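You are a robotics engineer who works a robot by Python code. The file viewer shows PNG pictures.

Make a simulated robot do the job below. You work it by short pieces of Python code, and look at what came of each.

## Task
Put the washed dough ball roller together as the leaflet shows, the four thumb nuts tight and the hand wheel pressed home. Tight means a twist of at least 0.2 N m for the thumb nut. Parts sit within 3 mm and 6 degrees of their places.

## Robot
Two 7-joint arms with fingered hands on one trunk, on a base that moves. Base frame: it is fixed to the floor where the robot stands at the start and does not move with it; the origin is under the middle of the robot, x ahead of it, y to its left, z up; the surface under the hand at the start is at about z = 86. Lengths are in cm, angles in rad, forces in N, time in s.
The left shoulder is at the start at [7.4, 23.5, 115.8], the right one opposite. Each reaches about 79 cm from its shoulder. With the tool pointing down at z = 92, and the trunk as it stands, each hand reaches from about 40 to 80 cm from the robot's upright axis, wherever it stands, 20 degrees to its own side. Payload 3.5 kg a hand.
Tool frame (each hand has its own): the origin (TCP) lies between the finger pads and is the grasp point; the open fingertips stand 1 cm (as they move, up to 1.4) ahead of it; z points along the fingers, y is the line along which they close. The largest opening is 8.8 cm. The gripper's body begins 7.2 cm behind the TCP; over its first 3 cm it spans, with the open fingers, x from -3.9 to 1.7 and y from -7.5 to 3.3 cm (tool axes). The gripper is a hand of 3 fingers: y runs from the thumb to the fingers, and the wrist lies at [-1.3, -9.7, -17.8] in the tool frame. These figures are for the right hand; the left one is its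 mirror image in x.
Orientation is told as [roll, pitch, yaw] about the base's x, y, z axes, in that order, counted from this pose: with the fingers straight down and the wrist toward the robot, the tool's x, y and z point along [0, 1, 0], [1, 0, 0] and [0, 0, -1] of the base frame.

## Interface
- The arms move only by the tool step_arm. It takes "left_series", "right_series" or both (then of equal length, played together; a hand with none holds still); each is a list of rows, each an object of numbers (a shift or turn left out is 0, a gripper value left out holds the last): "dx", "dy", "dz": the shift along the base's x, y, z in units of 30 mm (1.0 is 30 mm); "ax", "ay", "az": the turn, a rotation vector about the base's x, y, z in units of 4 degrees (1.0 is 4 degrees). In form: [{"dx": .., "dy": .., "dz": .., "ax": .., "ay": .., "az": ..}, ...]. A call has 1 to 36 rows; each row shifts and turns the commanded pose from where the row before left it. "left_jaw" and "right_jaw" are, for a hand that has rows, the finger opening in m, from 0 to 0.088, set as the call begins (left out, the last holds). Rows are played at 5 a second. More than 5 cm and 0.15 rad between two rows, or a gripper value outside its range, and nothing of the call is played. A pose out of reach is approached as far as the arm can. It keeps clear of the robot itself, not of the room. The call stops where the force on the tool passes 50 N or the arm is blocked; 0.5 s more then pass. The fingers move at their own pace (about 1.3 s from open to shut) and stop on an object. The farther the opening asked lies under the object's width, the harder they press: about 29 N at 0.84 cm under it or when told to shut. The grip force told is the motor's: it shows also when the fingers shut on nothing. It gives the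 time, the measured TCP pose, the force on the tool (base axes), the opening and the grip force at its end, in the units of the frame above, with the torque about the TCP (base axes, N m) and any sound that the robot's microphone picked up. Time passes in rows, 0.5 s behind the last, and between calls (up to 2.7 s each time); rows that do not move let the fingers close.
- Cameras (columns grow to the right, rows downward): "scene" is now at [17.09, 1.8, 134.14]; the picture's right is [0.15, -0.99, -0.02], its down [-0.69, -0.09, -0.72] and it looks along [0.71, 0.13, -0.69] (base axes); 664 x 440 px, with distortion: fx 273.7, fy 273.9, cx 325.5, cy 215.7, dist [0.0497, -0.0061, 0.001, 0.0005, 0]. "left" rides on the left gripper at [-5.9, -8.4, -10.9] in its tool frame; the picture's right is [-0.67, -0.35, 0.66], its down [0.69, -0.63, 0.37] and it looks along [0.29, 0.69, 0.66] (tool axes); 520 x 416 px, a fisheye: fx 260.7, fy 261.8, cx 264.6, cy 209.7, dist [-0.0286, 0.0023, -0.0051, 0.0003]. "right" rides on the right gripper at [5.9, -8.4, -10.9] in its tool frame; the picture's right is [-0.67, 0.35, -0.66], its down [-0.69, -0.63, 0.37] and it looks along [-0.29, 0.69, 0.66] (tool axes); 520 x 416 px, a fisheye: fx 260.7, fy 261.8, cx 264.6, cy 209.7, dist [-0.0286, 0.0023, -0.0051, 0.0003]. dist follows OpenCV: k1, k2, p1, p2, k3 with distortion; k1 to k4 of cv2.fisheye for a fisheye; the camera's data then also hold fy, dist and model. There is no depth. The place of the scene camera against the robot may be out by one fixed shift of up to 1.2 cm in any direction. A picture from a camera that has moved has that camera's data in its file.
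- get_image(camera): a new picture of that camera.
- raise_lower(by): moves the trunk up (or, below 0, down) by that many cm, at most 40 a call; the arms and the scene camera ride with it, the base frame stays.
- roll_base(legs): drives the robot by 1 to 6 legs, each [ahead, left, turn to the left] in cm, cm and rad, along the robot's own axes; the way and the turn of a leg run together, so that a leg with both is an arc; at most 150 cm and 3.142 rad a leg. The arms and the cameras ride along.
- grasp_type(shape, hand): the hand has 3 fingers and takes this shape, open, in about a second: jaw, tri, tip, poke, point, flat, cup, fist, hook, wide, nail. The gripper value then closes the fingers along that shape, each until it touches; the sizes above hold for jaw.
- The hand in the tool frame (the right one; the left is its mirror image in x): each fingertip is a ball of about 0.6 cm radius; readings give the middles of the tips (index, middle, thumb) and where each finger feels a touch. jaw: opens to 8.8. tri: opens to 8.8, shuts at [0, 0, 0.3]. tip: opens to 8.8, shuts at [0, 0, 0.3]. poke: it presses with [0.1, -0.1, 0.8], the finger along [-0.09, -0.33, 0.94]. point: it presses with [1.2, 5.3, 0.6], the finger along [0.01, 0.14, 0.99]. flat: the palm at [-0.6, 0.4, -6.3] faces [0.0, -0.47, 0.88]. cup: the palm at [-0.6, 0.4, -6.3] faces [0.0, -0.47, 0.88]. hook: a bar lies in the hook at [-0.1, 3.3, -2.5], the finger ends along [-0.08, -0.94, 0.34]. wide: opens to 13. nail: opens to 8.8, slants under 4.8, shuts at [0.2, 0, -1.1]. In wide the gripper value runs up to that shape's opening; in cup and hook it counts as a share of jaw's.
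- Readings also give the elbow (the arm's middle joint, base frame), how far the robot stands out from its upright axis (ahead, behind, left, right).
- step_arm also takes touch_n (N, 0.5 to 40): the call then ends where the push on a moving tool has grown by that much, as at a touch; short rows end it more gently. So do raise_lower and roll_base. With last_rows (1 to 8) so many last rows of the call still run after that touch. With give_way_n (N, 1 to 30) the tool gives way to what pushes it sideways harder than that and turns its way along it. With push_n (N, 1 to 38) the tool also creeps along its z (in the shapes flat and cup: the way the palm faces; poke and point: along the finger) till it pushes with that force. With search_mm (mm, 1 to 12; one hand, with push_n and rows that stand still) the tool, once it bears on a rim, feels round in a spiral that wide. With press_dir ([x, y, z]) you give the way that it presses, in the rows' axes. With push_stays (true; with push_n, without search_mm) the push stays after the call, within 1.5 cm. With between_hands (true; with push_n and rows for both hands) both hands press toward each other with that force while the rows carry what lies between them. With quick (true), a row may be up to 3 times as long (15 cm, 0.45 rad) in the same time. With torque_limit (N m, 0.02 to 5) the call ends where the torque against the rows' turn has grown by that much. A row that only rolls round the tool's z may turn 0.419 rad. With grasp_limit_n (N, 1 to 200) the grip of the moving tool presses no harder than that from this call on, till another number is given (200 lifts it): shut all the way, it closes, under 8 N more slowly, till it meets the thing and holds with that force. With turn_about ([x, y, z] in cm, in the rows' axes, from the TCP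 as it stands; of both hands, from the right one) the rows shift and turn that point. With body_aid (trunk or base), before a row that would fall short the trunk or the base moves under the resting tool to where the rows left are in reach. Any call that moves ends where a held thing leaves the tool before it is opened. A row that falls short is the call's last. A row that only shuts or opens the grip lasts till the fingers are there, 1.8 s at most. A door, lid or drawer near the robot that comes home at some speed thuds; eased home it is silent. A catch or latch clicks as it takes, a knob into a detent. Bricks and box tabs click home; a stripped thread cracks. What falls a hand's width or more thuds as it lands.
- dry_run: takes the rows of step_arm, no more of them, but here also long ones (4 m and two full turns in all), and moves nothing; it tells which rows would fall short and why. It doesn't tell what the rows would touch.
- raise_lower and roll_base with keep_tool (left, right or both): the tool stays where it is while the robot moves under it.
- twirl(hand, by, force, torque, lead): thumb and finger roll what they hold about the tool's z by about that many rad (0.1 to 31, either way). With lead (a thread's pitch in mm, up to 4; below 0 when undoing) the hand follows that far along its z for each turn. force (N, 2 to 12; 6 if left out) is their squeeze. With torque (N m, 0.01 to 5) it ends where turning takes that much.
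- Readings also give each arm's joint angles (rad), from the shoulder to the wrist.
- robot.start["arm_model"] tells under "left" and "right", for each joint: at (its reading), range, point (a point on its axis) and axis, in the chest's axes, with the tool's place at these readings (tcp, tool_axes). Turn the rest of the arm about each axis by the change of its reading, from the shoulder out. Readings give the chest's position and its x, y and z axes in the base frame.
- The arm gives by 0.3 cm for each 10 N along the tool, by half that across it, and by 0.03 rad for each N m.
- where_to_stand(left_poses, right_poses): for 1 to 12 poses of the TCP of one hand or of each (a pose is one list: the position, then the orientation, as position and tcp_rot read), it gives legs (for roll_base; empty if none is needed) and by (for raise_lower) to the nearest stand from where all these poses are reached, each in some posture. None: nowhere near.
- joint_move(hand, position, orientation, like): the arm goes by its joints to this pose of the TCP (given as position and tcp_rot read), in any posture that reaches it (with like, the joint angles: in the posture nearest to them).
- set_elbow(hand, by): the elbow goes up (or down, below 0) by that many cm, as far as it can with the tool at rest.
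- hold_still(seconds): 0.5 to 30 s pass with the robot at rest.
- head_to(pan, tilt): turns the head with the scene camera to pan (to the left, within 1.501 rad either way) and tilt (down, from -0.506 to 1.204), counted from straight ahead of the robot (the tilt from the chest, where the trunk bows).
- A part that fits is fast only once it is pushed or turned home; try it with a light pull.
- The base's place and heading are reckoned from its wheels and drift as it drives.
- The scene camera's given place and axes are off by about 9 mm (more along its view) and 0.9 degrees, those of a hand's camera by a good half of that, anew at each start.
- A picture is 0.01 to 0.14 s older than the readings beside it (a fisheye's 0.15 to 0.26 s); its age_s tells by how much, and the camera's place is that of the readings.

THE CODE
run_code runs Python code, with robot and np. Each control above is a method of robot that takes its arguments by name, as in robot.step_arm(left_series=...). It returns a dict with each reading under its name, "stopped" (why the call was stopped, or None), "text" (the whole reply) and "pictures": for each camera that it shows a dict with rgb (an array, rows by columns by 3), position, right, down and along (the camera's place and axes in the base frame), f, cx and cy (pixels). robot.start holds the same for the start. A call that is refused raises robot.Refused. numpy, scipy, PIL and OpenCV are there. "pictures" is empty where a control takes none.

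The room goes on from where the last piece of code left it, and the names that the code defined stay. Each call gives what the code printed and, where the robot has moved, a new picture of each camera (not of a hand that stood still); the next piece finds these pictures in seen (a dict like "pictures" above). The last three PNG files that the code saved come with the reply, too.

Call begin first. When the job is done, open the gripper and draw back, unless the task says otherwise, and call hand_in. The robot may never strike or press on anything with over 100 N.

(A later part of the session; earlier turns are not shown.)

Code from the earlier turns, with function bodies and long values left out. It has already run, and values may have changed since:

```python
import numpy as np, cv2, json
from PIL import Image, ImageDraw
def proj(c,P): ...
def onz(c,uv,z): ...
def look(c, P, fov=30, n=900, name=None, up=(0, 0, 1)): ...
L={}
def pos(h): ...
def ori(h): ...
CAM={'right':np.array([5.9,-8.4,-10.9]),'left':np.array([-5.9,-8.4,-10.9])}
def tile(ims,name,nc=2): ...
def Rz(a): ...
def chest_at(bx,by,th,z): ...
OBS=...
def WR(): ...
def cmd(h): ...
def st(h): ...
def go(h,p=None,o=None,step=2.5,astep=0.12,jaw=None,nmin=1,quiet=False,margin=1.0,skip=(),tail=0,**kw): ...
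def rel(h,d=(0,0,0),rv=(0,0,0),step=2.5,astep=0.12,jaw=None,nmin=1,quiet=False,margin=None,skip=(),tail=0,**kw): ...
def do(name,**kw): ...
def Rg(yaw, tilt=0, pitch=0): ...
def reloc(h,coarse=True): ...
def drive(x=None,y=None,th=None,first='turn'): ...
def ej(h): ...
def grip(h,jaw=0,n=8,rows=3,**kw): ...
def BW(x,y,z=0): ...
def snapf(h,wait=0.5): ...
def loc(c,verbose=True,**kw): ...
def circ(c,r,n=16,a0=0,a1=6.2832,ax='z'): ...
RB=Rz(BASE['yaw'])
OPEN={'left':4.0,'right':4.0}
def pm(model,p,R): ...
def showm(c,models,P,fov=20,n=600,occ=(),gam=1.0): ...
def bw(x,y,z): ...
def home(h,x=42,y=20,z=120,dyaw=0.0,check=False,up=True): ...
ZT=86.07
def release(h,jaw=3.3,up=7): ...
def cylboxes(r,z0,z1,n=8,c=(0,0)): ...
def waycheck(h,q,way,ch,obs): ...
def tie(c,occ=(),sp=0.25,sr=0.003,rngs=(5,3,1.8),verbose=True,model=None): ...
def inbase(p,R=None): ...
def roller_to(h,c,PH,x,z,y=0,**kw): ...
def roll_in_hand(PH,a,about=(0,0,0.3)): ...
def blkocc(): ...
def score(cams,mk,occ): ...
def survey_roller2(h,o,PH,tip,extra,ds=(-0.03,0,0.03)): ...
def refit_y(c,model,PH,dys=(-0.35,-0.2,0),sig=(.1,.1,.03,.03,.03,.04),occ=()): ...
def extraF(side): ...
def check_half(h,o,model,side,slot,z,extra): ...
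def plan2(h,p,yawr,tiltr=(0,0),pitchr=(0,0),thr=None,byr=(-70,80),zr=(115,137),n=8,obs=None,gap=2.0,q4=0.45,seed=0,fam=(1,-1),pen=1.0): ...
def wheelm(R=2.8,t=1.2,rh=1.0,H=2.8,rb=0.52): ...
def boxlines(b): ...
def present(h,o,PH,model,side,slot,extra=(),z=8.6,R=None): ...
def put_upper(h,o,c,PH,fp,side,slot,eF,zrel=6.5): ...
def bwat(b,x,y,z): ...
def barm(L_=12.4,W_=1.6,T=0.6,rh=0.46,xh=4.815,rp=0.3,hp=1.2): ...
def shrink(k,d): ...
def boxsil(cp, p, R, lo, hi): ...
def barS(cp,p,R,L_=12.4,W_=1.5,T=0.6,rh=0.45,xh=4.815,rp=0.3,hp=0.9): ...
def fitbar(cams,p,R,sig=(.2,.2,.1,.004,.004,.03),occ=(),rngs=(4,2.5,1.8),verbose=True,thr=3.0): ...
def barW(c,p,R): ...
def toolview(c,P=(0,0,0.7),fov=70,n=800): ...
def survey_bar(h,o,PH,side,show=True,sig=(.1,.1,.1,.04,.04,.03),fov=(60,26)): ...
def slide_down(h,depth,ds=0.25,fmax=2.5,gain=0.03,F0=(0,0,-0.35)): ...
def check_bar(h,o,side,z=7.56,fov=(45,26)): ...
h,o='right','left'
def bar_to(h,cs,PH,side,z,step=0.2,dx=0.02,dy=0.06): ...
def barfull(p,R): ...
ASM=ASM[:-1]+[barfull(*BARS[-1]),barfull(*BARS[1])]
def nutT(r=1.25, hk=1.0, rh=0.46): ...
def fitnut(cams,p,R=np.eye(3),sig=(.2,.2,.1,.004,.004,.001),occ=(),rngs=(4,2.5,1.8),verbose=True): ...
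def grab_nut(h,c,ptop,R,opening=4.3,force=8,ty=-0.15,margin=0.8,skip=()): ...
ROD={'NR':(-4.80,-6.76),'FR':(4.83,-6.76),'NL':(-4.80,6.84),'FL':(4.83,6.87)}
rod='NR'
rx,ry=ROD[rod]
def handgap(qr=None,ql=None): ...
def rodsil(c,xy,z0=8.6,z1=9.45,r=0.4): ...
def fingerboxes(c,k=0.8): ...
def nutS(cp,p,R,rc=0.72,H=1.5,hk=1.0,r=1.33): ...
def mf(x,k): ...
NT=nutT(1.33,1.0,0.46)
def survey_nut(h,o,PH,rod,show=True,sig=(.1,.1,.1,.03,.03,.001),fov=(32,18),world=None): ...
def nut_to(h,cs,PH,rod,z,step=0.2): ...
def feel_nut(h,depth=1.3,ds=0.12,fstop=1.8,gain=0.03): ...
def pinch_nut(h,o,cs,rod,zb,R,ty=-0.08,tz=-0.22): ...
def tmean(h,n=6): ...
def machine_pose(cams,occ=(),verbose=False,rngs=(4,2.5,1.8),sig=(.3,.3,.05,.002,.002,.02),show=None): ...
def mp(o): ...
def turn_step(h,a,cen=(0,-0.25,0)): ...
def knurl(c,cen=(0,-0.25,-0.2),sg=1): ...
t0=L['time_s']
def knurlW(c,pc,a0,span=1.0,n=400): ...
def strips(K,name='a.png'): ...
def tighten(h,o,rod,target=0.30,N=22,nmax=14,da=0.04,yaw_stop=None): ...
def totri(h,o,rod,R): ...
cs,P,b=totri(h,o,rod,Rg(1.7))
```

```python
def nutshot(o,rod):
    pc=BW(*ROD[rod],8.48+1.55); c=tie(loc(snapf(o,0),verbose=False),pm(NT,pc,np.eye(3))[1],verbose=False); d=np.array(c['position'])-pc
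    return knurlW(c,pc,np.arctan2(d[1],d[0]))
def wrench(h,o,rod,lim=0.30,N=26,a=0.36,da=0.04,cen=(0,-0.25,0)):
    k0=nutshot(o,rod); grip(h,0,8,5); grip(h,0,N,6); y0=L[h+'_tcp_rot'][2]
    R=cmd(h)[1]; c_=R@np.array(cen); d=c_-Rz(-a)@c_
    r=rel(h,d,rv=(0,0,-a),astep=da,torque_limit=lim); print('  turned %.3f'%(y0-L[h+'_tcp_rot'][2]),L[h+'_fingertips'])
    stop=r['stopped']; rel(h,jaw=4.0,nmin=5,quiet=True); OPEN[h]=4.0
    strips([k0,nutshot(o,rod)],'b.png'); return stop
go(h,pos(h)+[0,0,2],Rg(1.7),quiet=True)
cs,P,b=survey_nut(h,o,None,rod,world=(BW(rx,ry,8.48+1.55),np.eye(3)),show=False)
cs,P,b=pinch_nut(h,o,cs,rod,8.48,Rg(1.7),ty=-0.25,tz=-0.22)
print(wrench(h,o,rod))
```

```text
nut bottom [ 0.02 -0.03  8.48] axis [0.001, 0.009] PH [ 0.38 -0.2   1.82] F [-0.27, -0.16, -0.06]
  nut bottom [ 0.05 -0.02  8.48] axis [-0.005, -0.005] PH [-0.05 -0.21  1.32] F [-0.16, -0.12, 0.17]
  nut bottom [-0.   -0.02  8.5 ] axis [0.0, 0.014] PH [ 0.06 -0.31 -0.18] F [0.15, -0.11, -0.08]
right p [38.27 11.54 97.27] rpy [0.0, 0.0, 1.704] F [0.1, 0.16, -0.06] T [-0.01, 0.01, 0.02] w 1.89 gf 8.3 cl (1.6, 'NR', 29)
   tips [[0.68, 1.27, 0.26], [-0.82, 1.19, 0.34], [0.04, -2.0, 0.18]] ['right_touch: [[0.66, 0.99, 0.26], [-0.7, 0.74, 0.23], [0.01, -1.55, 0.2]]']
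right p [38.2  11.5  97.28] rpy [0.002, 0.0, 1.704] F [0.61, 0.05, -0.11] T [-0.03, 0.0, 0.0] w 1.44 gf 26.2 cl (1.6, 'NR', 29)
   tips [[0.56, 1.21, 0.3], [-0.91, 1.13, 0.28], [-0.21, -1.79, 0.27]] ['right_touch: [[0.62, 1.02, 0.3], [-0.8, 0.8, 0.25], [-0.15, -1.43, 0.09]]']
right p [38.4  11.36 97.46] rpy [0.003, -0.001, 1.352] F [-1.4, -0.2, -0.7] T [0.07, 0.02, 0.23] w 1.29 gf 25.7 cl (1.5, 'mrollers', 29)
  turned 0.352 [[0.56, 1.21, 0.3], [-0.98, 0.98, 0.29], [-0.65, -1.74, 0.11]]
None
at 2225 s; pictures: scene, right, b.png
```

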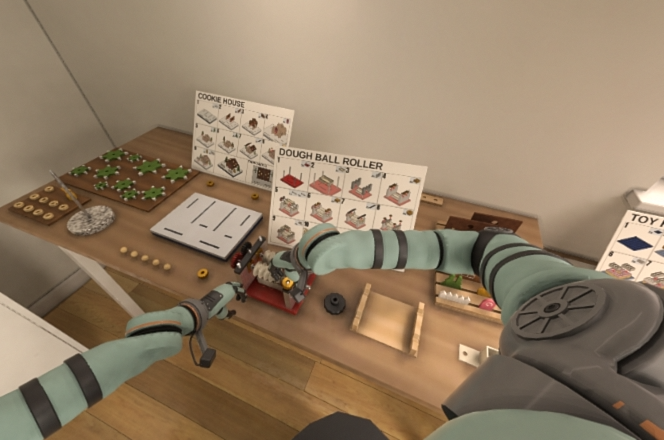

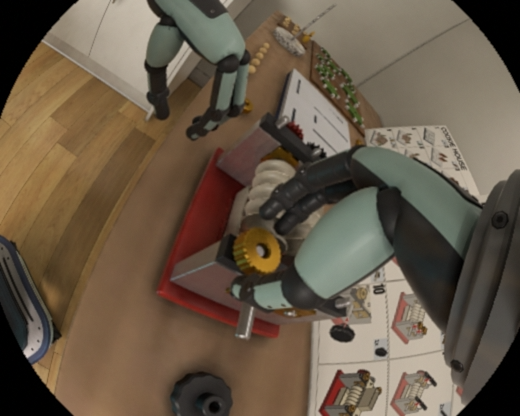

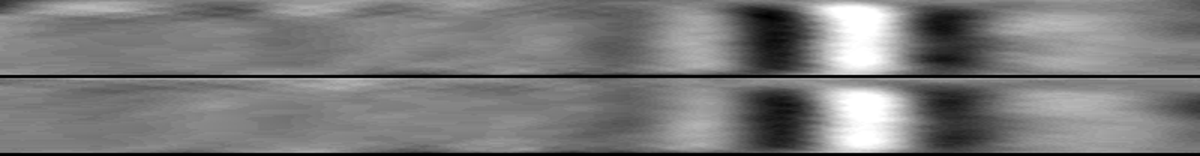

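```python
def nutobs(rod):
    OBS['nut'+rod]=(BW(*ROD[rod],9.3),RB,np.array([1.3,1.3,.8]))
    ASM.insert(0,pm(([circ((0,0,0),1.3,24),circ((0,0,-1),1.33,24)],cylboxes(1.29,-1,0)+cylboxes(.7,-1.55,-1)),BW(*ROD[rod],8.48+1.55),np.eye(3)))
nutobs('NR')
rel(h,(0,0,8),quiet=True)
go(o,pos(o)+[-5,3,10],quiet=True); home('left',x=45,z=117)
go(h,bw(48,-19,108),Rg(L['base'][2]+0.4)); qr=np.array(L['right_joint angles']); zc=L['chest position'][2]; print(zc)
N={'N1':np.array([37.5,38,ZT]),'N2':np.array([70.8,44.3,ZT]),'N3':np.array([70.3,64.1,ZT])}
for nm,bs,yw in [('N1',[(1,-4,1.0),(1,2,1.0)],(1.3,)),('N2',[(8,35,0.5),(8,45,0.4),(8,50,0.2),(8,55,0.2)],(0.3,0.7)),('N3',[(8,45,0.6),(8,55,0.4),(8,60,0.4)],(0.5,0.9))]:
  for b in bs:
    for y_ in yw:
      ch=chest_at(*b,zc); R=Rg(y_); p=N[nm]
      w=waycheck('right',qr,[(bwat(b,48,-19,108),Rg(b[2]+0.4)),(p+[-6,0,18],R),(p+[0,0,10],R),(p+[0,0,1.4],R)],ch,OBS)
      print(nm,b,y_,w[:4],w[4][-1],'start',bwat(b,48,-19,108).round(0))
```

```text
left p [  7.74  34.33 117.03] rpy [0.008, 0.002, 1.018] F [0.2, -0.9, 0.1] T [0.0, -0.02, 0.02] w 1.93 gf 0.1 cl (35.9, 'barL', 29)
   q [1.449, 1.274, -1.379, 2.178, 1.436, -1.438, 1.777] elbow [-26.79  28.33 139.71]
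right p [ 42.53  16.81 107.86] rpy [-0.004, 0.004, 1.414] F [-0.5, 0.0, 0.8] T [-0.02, 0.02, 0.0] w 4.02 gf 0.1 cl (10.5, 'nutNR', 30)
132.72999999999996
N1 (1, -4, 1.0) 1.3 (np.float64(0.0), 0.6, 0.91, (1.5, 'gears', 21)) [ 0.8   0.37 -1.02  1.09  0.73 -0.91  0.93] start [ 43.  26. 108.]
N1 (1, 2, 1.0) 1.3 (np.float64(0.0), 0.56, 1.01, (1.5, 'gears', 21)) [ 0.66  0.53 -1.01  1.41  0.67 -1.01  1.04] start [ 43.  32. 108.]
N2 (8, 35, 0.5) 0.3 (np.float64(0.0), 0.62, 0.98, (2.3, 'board', 30)) [ 0.81  0.47 -0.94  0.94  0.68 -0.98  1.27] start [ 59.  41. 108.]
N2 (8, 35, 0.5) 0.7 (np.float64(0.0), 0.66, 0.76, (1.0, 'leaf', 17)) [ 0.78  0.51 -0.85  0.9   0.94 -0.76  0.54] start [ 59.  41. 108.]
N2 (8, 45, 0.4) 0.3 (np.float64(0.0), 0.6, 0.94, (2.3, 'board', 30)) [ 0.71  0.59 -0.88  1.08  0.71 -0.94  1.11] start [ 60.  46. 108.]
N2 (8, 45, 0.4) 0.7 (np.float64(0.0), 0.63, 0.75, (1.5, 'leaf', 17)) [ 0.7   0.6  -0.8   1.    1.07 -0.75  0.32] start [ 60.  46. 108.]
N2 (8, 50, 0.2) 0.3 (np.float64(0.0), 0.65, 0.8, (2.3, 'board', 30)) [ 0.84  0.41 -0.91  0.84  0.81 -0.8   0.81] start [ 59.  41. 108.]
N2 (8, 50, 0.2) 0.7 (np.float64(0.001), 0.65, 0.72, (2.2, 'leaf', 18)) [ 0.85  0.39 -0.79  0.68  1.29 -0.72 -0.11] start [ 59.  41. 108.]
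N2 (8, 55, 0.2) 0.3 (np.float64(0.0), 0.64, 0.79, (2.3, 'board', 30)) [ 0.77  0.52 -0.86  0.93  0.85 -0.79  0.72] start [ 59.  46. 108.]
N2 (8, 55, 0.2) 0.7 (np.float64(0.0), 0.67, 0.76, (2.3, 'leaf', 18)) [ 0.79  0.49 -0.74  0.77  1.36 -0.76 -0.18] start [ 59.  46. 108.]
N3 (8, 45, 0.6) 0.5 (np.float64(0.0), 0.64, 0.82, (2.0, 'board', 30)) [ 0.91  0.35 -0.95  0.68  0.74 -0.82  1.03] start [ 58.  56. 108.]
N3 (8, 45, 0.6) 0.9 (np.float64(0.001), 0.54, 0.66, (2.7, 'board', 30)) [ 0.9   0.36 -0.83  0.58  1.15 -0.66  0.15] start [ 58.  56. 108.]
N3 (8, 55, 0.4) 0.5 (np.float64(0.0), 0.64, 0.79, (2.0, 'board', 30)) [ 0.88  0.36 -0.94  0.77  0.8  -0.79  0.83] start [ 60.  56. 108.]
N3 (8, 55, 0.4) 0.9 (np.float64(0.001), 0.58, 0.7, (2.7, 'board', 30)) [ 0.89  0.33 -0.81  0.61  1.28 -0.7  -0.1 ] start [ 60.  56. 108.]
N3 (8, 60, 0.4) 0.5 (np.float64(0.0), 0.64, 0.83, (2.0, 'board', 30)) [ 0.77  0.5  -0.89  0.97  0.8  -0.83  0.82] start [ 60.  61. 108.]
N3 (8, 60, 0.4) 0.9 (np.float64(0.0), 0.67, 0.75, (2.8, 'board', 30)) [ 0.78  0.48 -0.79  0.83  1.28 -0.75 -0.06] start [ 60.  61. 108.]
at 2234 s; pictures: scene, right, left
```

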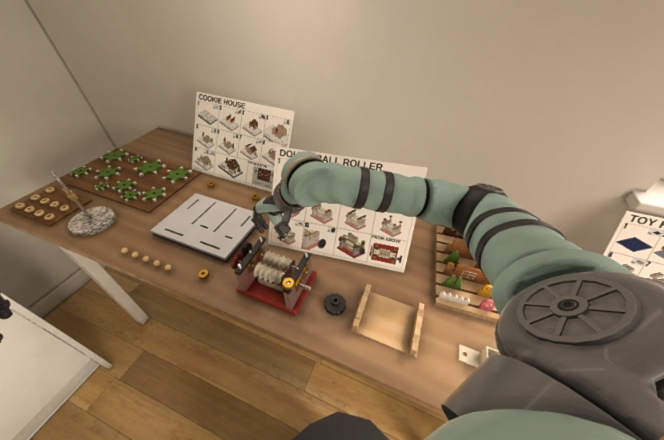

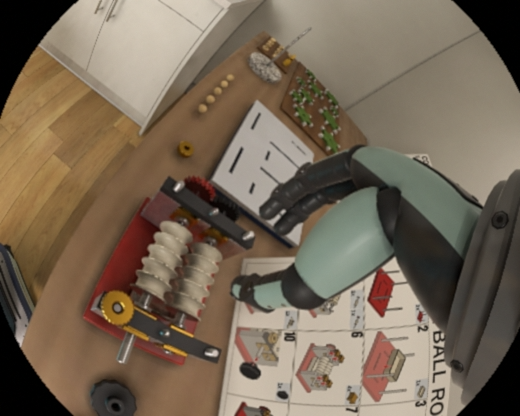

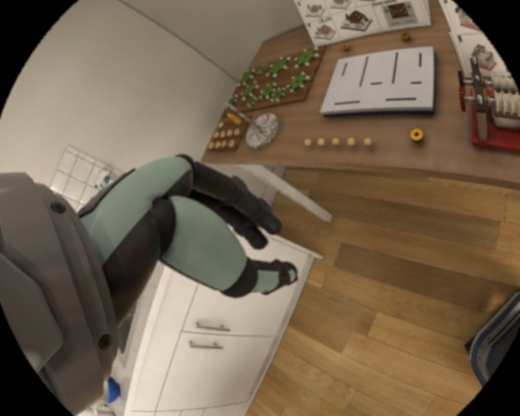

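```python
drive(1,-3,None); reloc('right')
def view_nut(h,pn,R,approach=(-3,0,16)):
    OPEN[h]=4.3
    go(h,pn+approach,R,jaw=4.3,quiet=True); go(h,pn+[0,0,10],R,quiet=True); c1=snapf(h)
    go(h,pn+[0,0,5],R,step=1.5); c2=snapf(h); ej(h)
    # find the brass top in the close view
    v=look(c2,pn+[0,0,1.6],30,500); hsv=cv2.cvtColor(v['rgb'],cv2.COLOR_RGB2HSV)
    m=((hsv[...,1]>150)&(hsv[...,0]>13)&(hsv[...,0]<32)).astype(np.uint8); m=cv2.morphologyEx(m,cv2.MORPH_CLOSE,np.ones((25,25),np.uint8))
    n,lab,stt,cen=cv2.connectedComponentsWithStats(m); k=1+np.argmax(stt[1:,4]); p0=onz(v,[cen[k]],ZT+1.1)[0]; p0[2]=ZT+1.58
    pt,_=fitnut([c2],p0,sig=(.3,.3,.02,.004,.004,.001),rngs=(6,3,1.8)); pt,_=fitnut([c1,c2],pt,sig=(.2,.2,.1,.004,.004,.001),rngs=(3,1.8)); print(pt)
    tile([showm(c,[pm(NT,pt,np.eye(3))],pt,30,700,gam=.7) for c in (c1,c2)],'a.png'); return c2,pt
Rn=Rg(0.9); c2,pt=view_nut(h,N['N1'],Rn,approach=(0,0,18))
```

```text
base [ 0.63 -3.29  1.03] gap 10.0 None
reloc right n 51 rms 0.10 [ 0.1  -0.27  0.13] [ 0.02 -0.09 -0.18]
W [-0.1659, 0.2179, -0.034] base [ 0.69 -3.51  1.02]
right p [37.44 38.21 91.02] rpy [-0.002, 0.001, 0.899] F [-0.1, -0.3, 0.0] T [-0.01, 0.03, -0.03] w 4.22 gf 0.0 cl (3.8, 'board', 29)
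   q [0.817, 0.403, -1.028, 1.272, 0.675, -1.34, 1.581] elbow [ 40.15   2.27 114.83]
mfit n 116 of 125 med|r| 0.40 x [0.031, -0.006, 0.001, -0.0, -0.001, -0.0]
mfit n 231 of 259 med|r| 0.39 x [0.047, 0.028, -0.042, -0.0, -0.0, -0.0]
[36.53 37.82 87.61]
at 2242 s; pictures: scene, right, left, a.png
```

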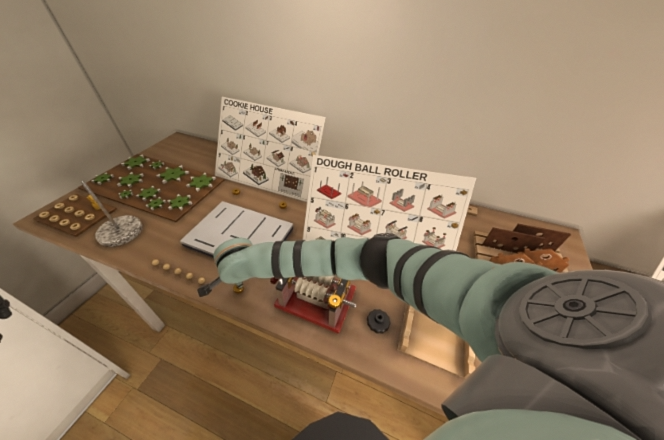

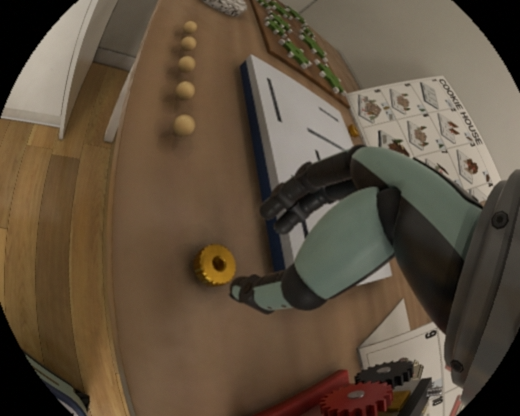

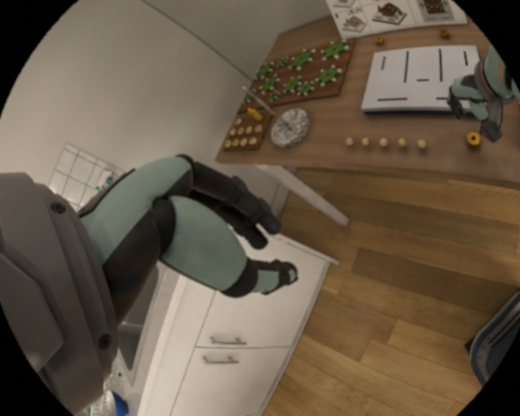

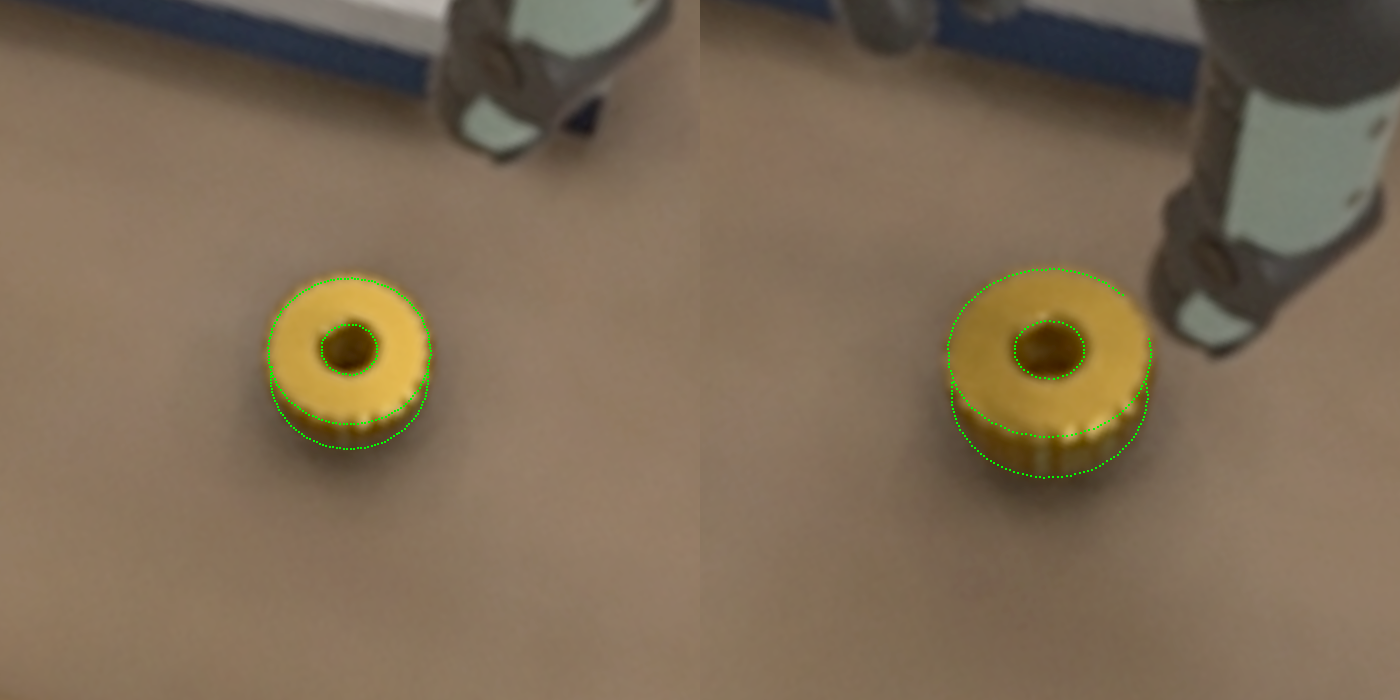

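```python
PH=grab_nut(h,c2,pt,Rn,ty=-0.22)
assert PH is not None and 1.4<L['right_gripper_width']<2.1
rel(h,(0,0,17),step=2,margin=0.8,quiet=True)
rod='FL'; rx,ry=ROD[rod]; Rn=Rg(1.7)
go(h,BW(rx,ry,15.5),Rn,quiet=True)
Ro=Rg(0.0,0,0.3); cp=BW(-23.8,ry+5,14.5); po=cp-Ro@CAM[o]; print(po)
go(o,po+[-5,3,10],Ro,quiet=True); go(o,po,Ro,step=1.5); ej(o); print(handgap())
go(h,BW(rx,ry,12.6)-Rn@PH[0],Rn,step=1); ej(h)
cs,PH,b=survey_nut(h,o,PH,rod,fov=(32,13))
```

```text
last [-0.13 -0.02 -1.8 ]
right p [36.69 37.93 87.31] rpy [-0.002, 0.001, 0.899] F [-0.7, -0.5, -1.3] T [0.0, 0.0, -0.02] w 4.22 gf 0.0 cl (3.1, 'gears', 21)
right p [36.68 37.95 87.33] rpy [-0.002, 0.0, 0.899] F [0.1, 0.25, 0.07] T [0.03, 0.02, 0.01] w 1.82 gf 8.2 cl (3.1, 'gears', 21)
   tips [[0.69, 1.51, 0.47], [-0.75, 1.46, 0.4], [0.0, -1.76, 0.21]] ['right_touch: [[0.64, 1.17, 0.38], [-0.58, 1.06, 0.25], [0.13, -1.44, 0.17]]']
mfit n 82 of 92 med|r| 0.55 x [-0.048, 0.003, 0.001, -0.0, -0.002, -0.0]
PH [ 0.04 -0.22 -0.23]
[30.09 35.29 93.97]
left p [29.92 35.15 94.2 ] rpy [-0.003, -0.301, 0.005] F [-0.8, -0.5, -0.9] T [0.02, -0.06, 0.01] w 1.93 gf 0.0 cl (8.4, 'gears', 27)
   q [1.038, 0.51, -1.475, 1.407, 0.754, -0.318, 0.653] elbow [-10.58  37.46 120.29]
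(15.3, np.int64(27), np.int64(23))
right p [47.57 25.51 99.84] rpy [0.003, 0.0, 1.701] F [-0.9, -0.8, -1.4] T [-0.03, 0.01, 0.02] w 1.73 gf 7.8 cl (3.3, 'FL', 30)
   q [0.618, 1.011, -0.757, 1.681, 1.447, -1.007, 0.218] elbow [ 49.82 -12.74 120.93]
  nut bottom [-0.09  0.35 10.88] axis [0.011, -0.01] PH [ 0.04 -0.24 -0.15] F [-0.13, -0.17, -0.29]
at 2261 s; pictures: scene, right, left, a.png
```

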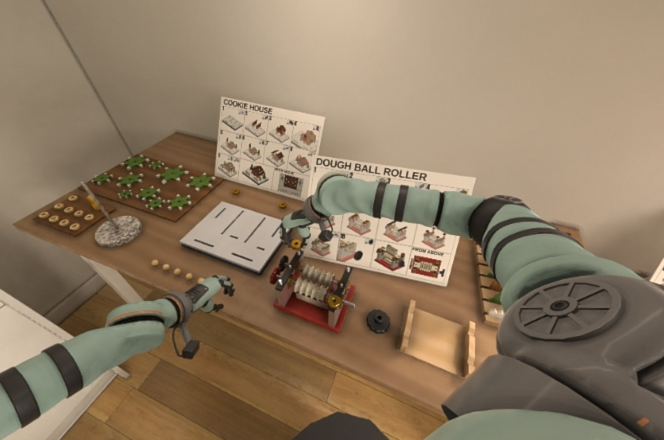

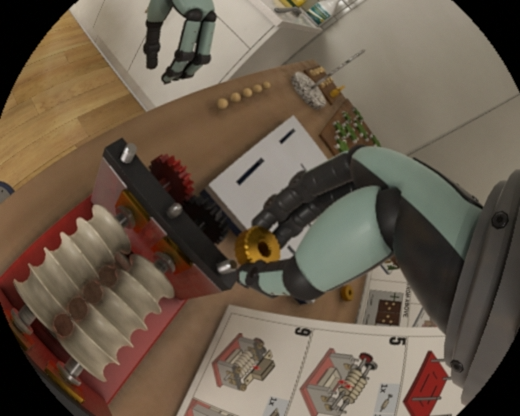

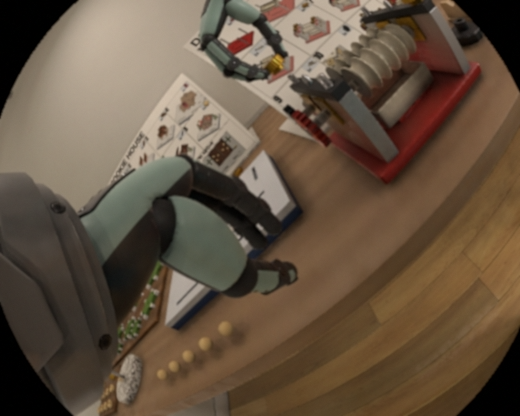

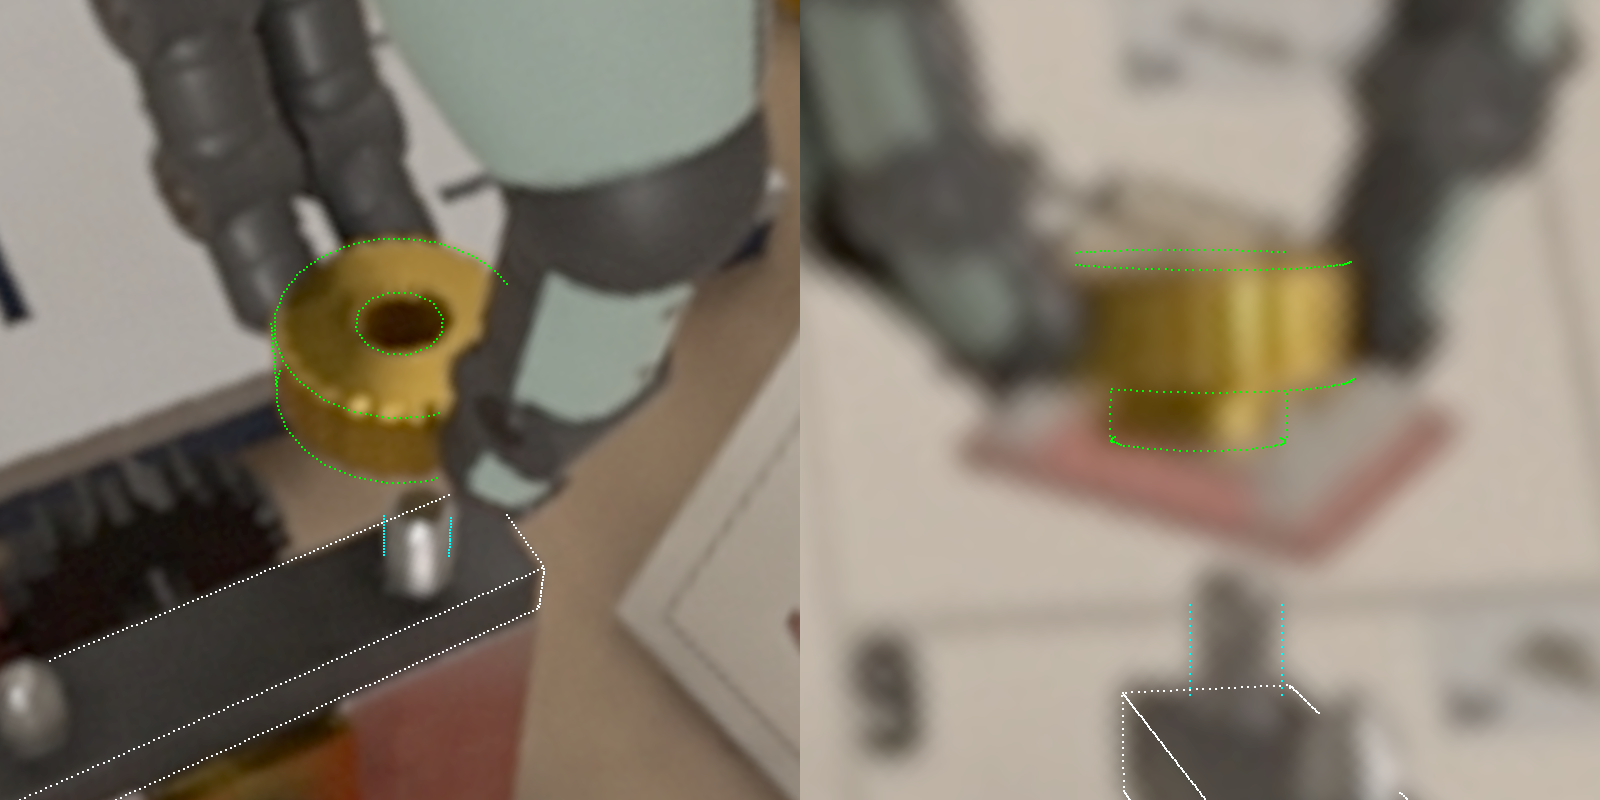

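```python
def seat_nut(h,o,cs,PH,rod,fov=(32,13)):
    for z in (10.1,9.95,9.95):
        nut_to(h,cs,PH,rod,z); cs,PH,b=survey_nut(h,o,PH,rod,show=False)
        if np.abs(b[:2]).max()<0.06 and z<10: break
    F0=feel_nut(h,depth=1.2); cs,PH,b=survey_nut(h,o,PH,rod,fov=fov); return cs,PH,b,F0
cs,PH,b,F0=seat_nut(h,o,cs,PH,rod)
```

```text
nut bottom [ 0.06  0.09 10.05] axis [0.022, -0.014] PH [-0.02 -0.27 -0.15] F [-0.01, -0.08, -0.4]
  nut bottom [ 0.03 -0.03  9.91] axis [0.003, -0.005] PH [-0.03 -0.26 -0.12] F [-0.62, 0.27, -0.83]
  d 0.12 dF [0.37 0.22 0.27] z 98.86
  d 0.24 dF [0.11 0.09 0.32] z 98.55
  d 0.36 dF [0.01 0.38 0.37] z 98.55
  d 0.48 dF [-0.23 -0.38  0.27] z 98.44
  d 0.60 dF [-0.29 -0.31  0.21] z 98.22
  d 0.72 dF [0.19 0.13 0.05] z 98.19
  d 0.84 dF [ 0.06 -1.16  0.01] z 98.07
  d 0.96 dF [1.25 0.01 0.45] z 97.98
  d 1.08 dF [1.89 1.02 2.2 ] z 97.95
  nut bottom [ 0.   -0.05  8.97] axis [-0.005, -0.018] PH [ 0.04 -0.23 -0.16] F [0.82, -0.53, 2.01]
at 2284 s; pictures: scene, right, a.png
```

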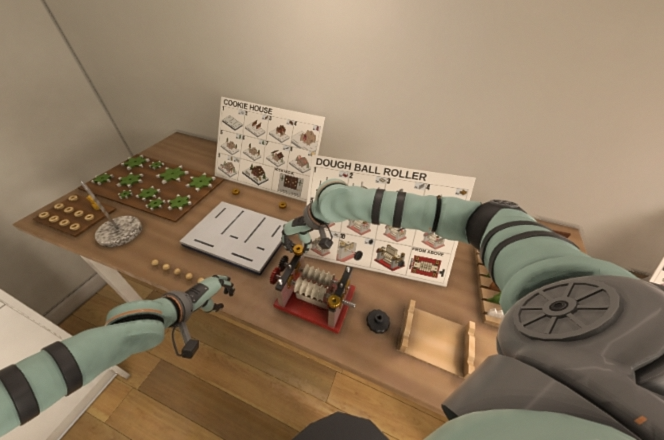

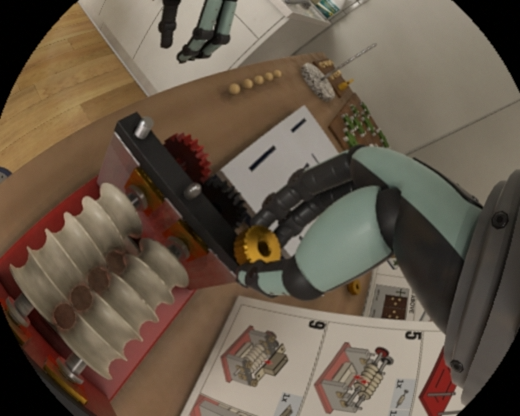

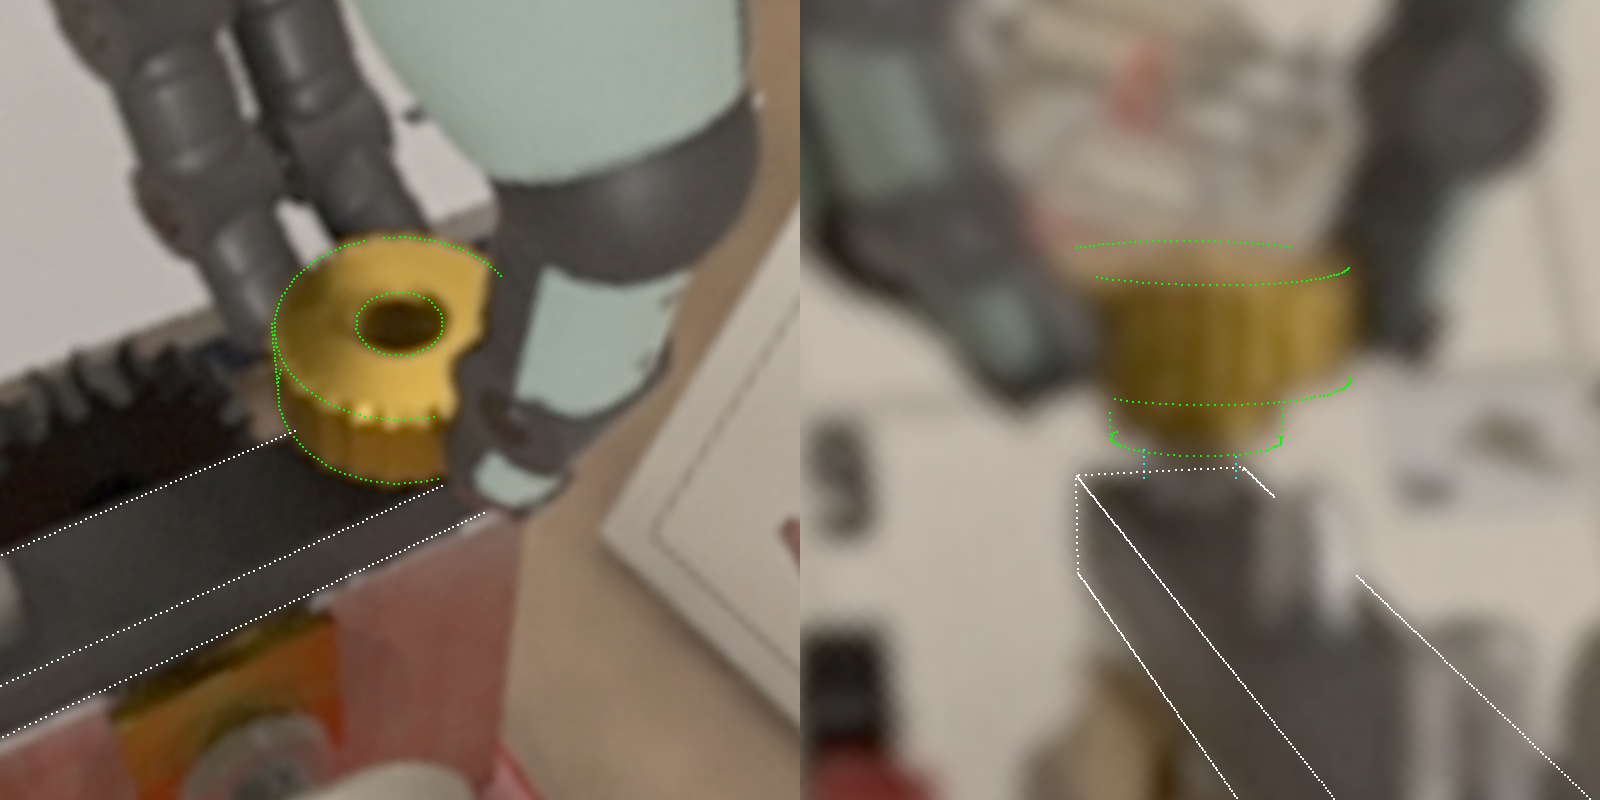

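```python
def start_and_run(h,o,PH,rod,Rt,fov=(32,13)):
    rx,ry=ROD[rod]
    ta=WR().T@(ori(h)@np.r_[PH[0][:2],0])
    r=rel(h,rv=(0,0,-0.7),astep=0.05,push_n=3.0,turn_about=[float(x) for x in ta],torque_limit=0.15)
    assert not r['stopped']
    rel(h,(0,0,0.05),quiet=True); release(h,jaw=3.6,up=4.5)
    do('grasp_type',shape='tip',hand=h); OPEN[h]=3.7; go(h,None,Rt,jaw=3.7,nmin=6,quiet=True,grasp_limit_n=200)
    cs,_,b=survey_nut(h,o,None,rod,world=(BW(rx,ry,8.97+1.55),np.eye(3)),show=False)
    cs,P,b=pinch_nut(h,o,cs,rod,8.97,Rt)
    r=do('twirl',hand=h,by=12,force=4,torque=0.08,lead=1.5); st(h)
    cs,P,b=survey_nut(h,o,None,rod,world=(BW(rx,ry,8.68+1.55),np.eye(3)),fov=fov)
    if b[2]<8.8 and not r['stopped'] and 'stopped' not in r['text']:
        r=do('twirl',hand=h,by=14,force=4,torque=0.08,lead=1.5); st(h)
        cs,P,b=survey_nut(h,o,None,rod,world=(BW(rx,ry,8.5+1.55),np.eye(3)),fov=fov)
    return cs,P,b
cs,P,b=start_and_run(h,o,PH,rod,Rg(1.6))
```

```text
right p [47.65 24.92 97.92] rpy [-0.027, 0.024, 1.004] F [-0.4, -0.8, 3.3] T [0.01, -0.04, 0.02] w 1.79 gf 7.9 cl (1.4, 'FL', 29)
right p [ 47.84  25.05 102.36] rpy [-0.029, 0.027, 1.001] F [0.2, -1.0, 0.4] T [-0.02, 0.04, 0.0] w 3.44 gf 0.1 cl (5.1, 'FL', 29)
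  nut bottom [-0.06 -0.03  8.97] axis [0.009, -0.021] PH [ 0.15 -0.18  4.18] F [-0.03, -0.08, 0.29]
  nut bottom [-0.03 -0.03  8.99] axis [0.006, -0.012] PH [ 0.04 -0.13  1.44] F [0.02, -0.26, -0.43]
  nut bottom [-0.02 -0.05  8.99] axis [0.012, 0.013] PH [ 0.01  0.02 -0.26] F [-0.01, 0.27, 0.04]
  nut bottom [-0.03 -0.04  8.99] axis [0.014, 0.007] PH [ 0.03 -0.08 -0.23] F [-0.13, 0.09, 0.1]
  >> fingers rolled: 11.973 | strokes: 19
right p [47.78 24.88 97.57] rpy [0.0, -0.002, 1.604] F [0.09, -0.52, 0.02] T [0.01, -0.02, 0.02] w 2.81 gf 0.1 cl (0.9, 'FL', 29)
  nut bottom [-0.03 -0.02  8.63] axis [0.002, 0.007] PH [ 0.08 -0.02 -0.16] F [0.2, 0.12, -0.43]
  >> fingers rolled: 6.807 | strokes: 10 | stopped: the twist at the wrist rose to the torque asked for
right p [47.69 24.78 97.45] rpy [0.005, 0.006, 1.589] F [0.5, 0.4, 0.1] T [-0.02, 0.0, 0.0] w 4.46 gf 0.0 cl (0.9, 'FL', 29)
  nut bottom [-0.01 -0.08  8.49] axis [0.004, 0.024] PH [ 0.07 -0.01 -0.16] F [-0.13, -0.06, -0.09]
at 2375 s; pictures: scene, right, a.png
```

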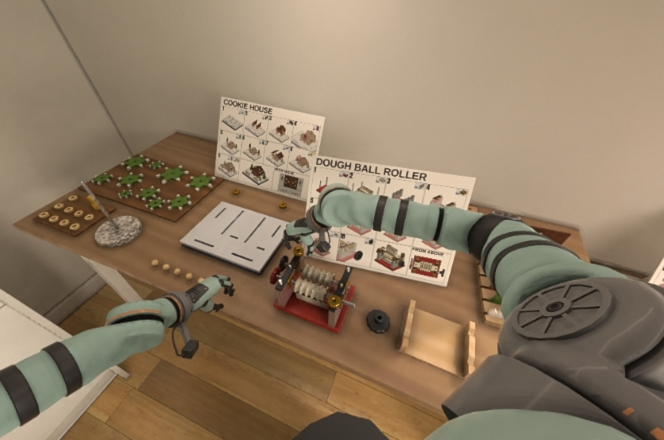

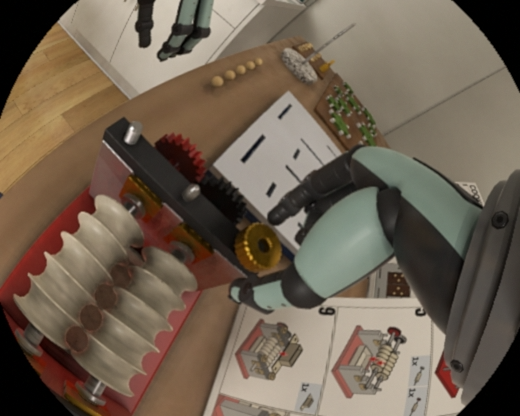

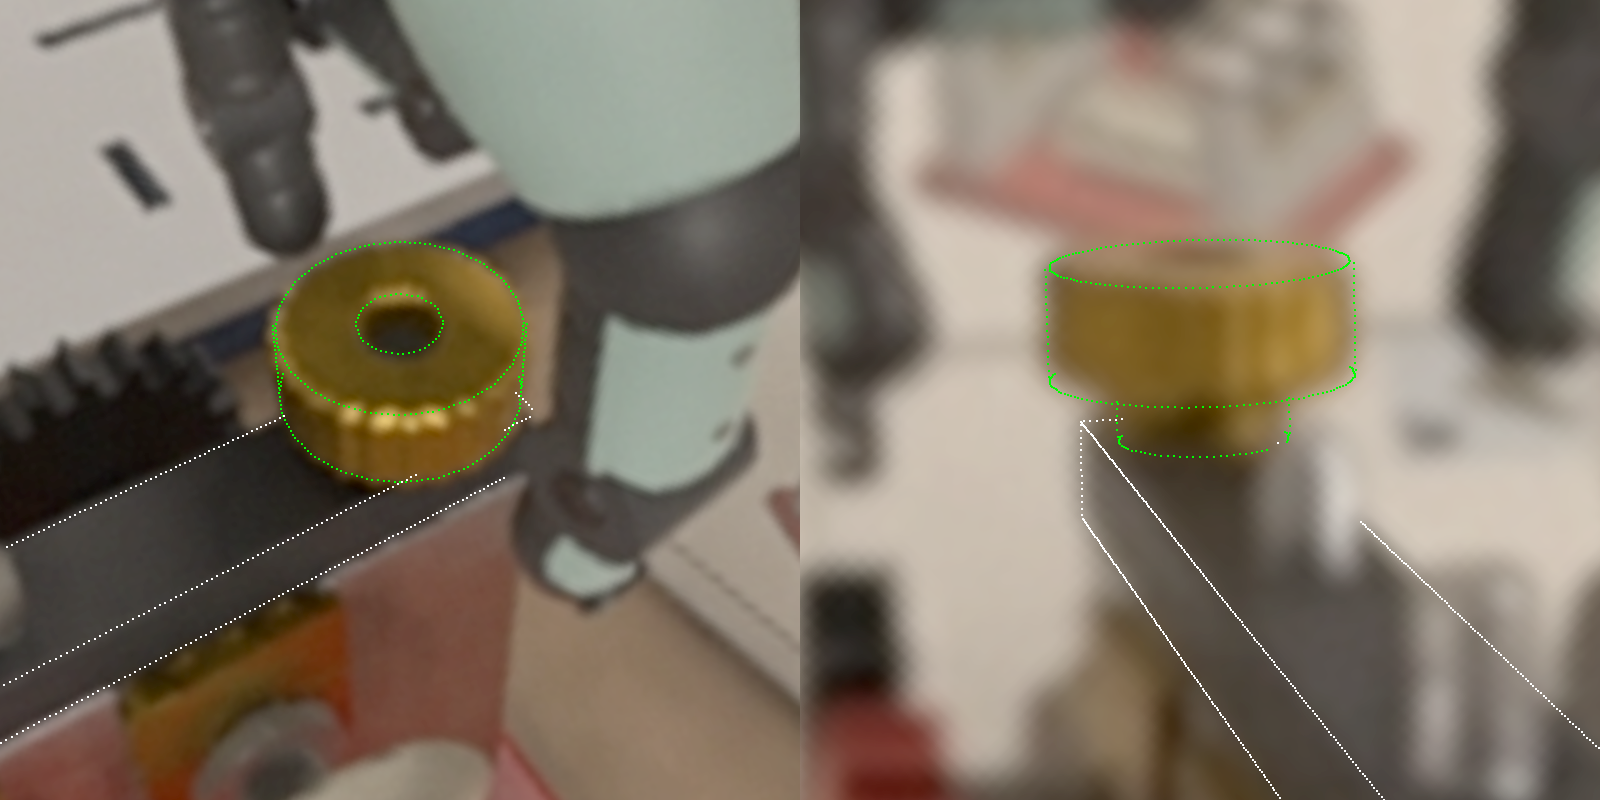

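```python
def regrip_nut(h,o,rod,R):
    go(h,pos(h)+[0,0,2],R,quiet=True,margin=None)
    cs,P,b=survey_nut(h,o,None,rod,world=(BW(*ROD[rod],8.48+1.55),np.eye(3)),show=False)
    return pinch_nut(h,o,cs,rod,8.48,R,ty=-0.25,tz=-0.22)
cs,P,b=totri(h,o,rod,Rg(1.8))
print(wrench(h,o,rod,lim=0.28,N=24,a=0.5))
```

```text
nut bottom [-0.03 -0.04  8.5 ] axis [-0.004, -0.013] PH [0.15 0.01 2.79] F [0.4, 0.35, 0.23]
  nut bottom [ 0.01 -0.06  8.47] axis [0.002, 0.001] PH [-0.08 -0.33  1.33] F [-0.28, 0.02, -0.01]
  nut bottom [-0.03 -0.05  8.48] axis [-0.004, 0.006] PH [ 0.   -0.25 -0.1 ] F [0.4, -0.31, -0.24]
  nut bottom [-0.06 -0.03  8.48] axis [-0.005, 0.0] PH [ 0.01 -0.22 -0.26] F [-0.34, -0.09, -0.15]
right p [47.56 24.96 97.41] rpy [0.008, -0.001, 1.802] F [0.12, 0.0, 0.16] T [-0.03, -0.03, 0.01] w 1.88 gf 6.0 cl (1.2, 'FL', 29)
   tips [[0.77, 1.34, 0.39], [-0.75, 1.4, 0.27], [0.01, -2.01, 0.33]] ['right_touch: [[0.64, 1.05, 0.45], [-0.6, 0.96, 0.3], [0.11, -1.51, 0.27]]']
right p [47.56 24.96 97.4 ] rpy [0.008, -0.003, 1.802] F [0.91, -0.28, 0.04] T [0.03, 0.01, 0.02] w 1.63 gf 16.9 cl (1.2, 'FL', 29)
   tips [[0.72, 1.26, 0.46], [-0.65, 1.33, 0.38], [-0.14, -1.79, 0.24]] ['right_touch: [[0.58, 1.0, 0.37], [-0.61, 0.96, 0.31], [0.0, -1.43, 0.18]]']
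right p [47.62 24.99 97.33] rpy [0.009, -0.001, 1.307] F [-1.1, -0.2, 0.2] T [0.02, -0.01, 0.19] w 1.5 gf 23.7 cl (1.1, 'FL', 29)
  turned 0.495 [[0.66, 1.36, 0.34], [-0.71, 1.16, 0.33], [-0.03, -1.77, 0.15]]
None
at 2394 s; pictures: scene, right, b.png
```

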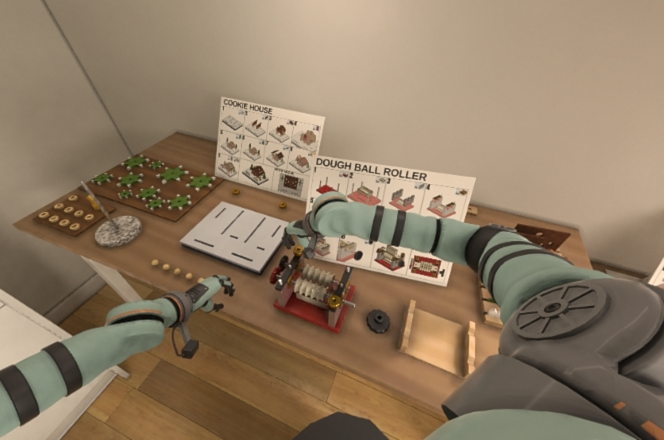

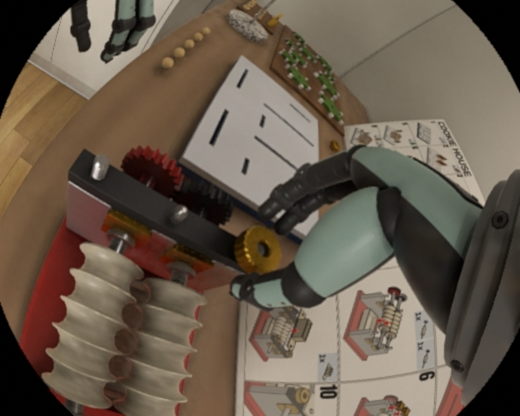

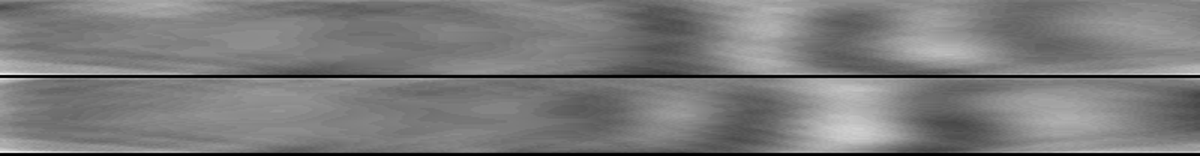

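```python
def wrench(h,o,rod,lim=0.30,N=26,a=0.36,da=0.04,cen=(0,-0.25,0)):
    k0=nutshot(o,rod); rel(h,jaw=0,nmin=7,grasp_limit_n=8,quiet=True); grip(h,0,N,9); y0=L[h+'_tcp_rot'][2]
    R=cmd(h)[1]; c_=R@np.array(cen); d=c_-Rz(-a)@c_
    r=rel(h,d,rv=(0,0,-a),astep=da,torque_limit=lim); print('  turned %.3f'%(y0-L[h+'_tcp_rot'][2]),L[h+'_fingertips'])
    stop=r['stopped']; tz=L[h+'_ft_torque'][2]; rel(h,jaw=4.0,nmin=5,quiet=True); OPEN[h]=4.0
    strips([k0,nutshot(o,rod)],'b.png'); return stop,tz
cs,P,b=regrip_nut(h,o,rod,Rg(1.8))
print(wrench(h,o,rod,lim=0.30,N=24,a=0.5))
```

```text
nut bottom [-0.02 -0.05  8.47] axis [-0.006, -0.003] PH [ 0.23 -0.17  1.73] F [0.11, 0.45, -0.08]
  nut bottom [-0.   -0.06  8.46] axis [0.002, 0.004] PH [-0.05 -0.35  1.36] F [-0.2, -0.4, -0.25]
  nut bottom [-0.05 -0.04  8.48] axis [-0.001, 0.003] PH [-0.01 -0.24 -0.26] F [0.2, -0.01, 0.28]
right p [47.48 24.87 97.3 ] rpy [0.001, -0.003, 1.8] F [-3.34, -0.88, -0.08] T [0.04, 0.04, 0.03] w 1.34 gf 24.6 cl (1.1, 'FL', 29)
   tips [[0.56, 1.22, 0.42], [-0.95, 1.3, 0.3], [-0.19, -1.89, 0.23]] ['right_touch: [[0.41, 0.92, 0.47], [-0.7, 1.04, 0.27], [-0.05, -1.46, 0.23]]']
right p [47.42 25.1  97.32] rpy [0.001, 0.003, 1.312] F [-5.8, 5.1, 0.6] T [0.09, 0.05, 0.21] w 1.27 gf 23.6 cl (1.4, 'FL', 29)
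  turned 0.488 [[0.38, 1.19, 0.43], [-0.82, 1.19, 0.28], [-0.13, -1.84, 0.24]]
(None, 0.21)
at 2411 s; pictures: scene, right, b.png
```

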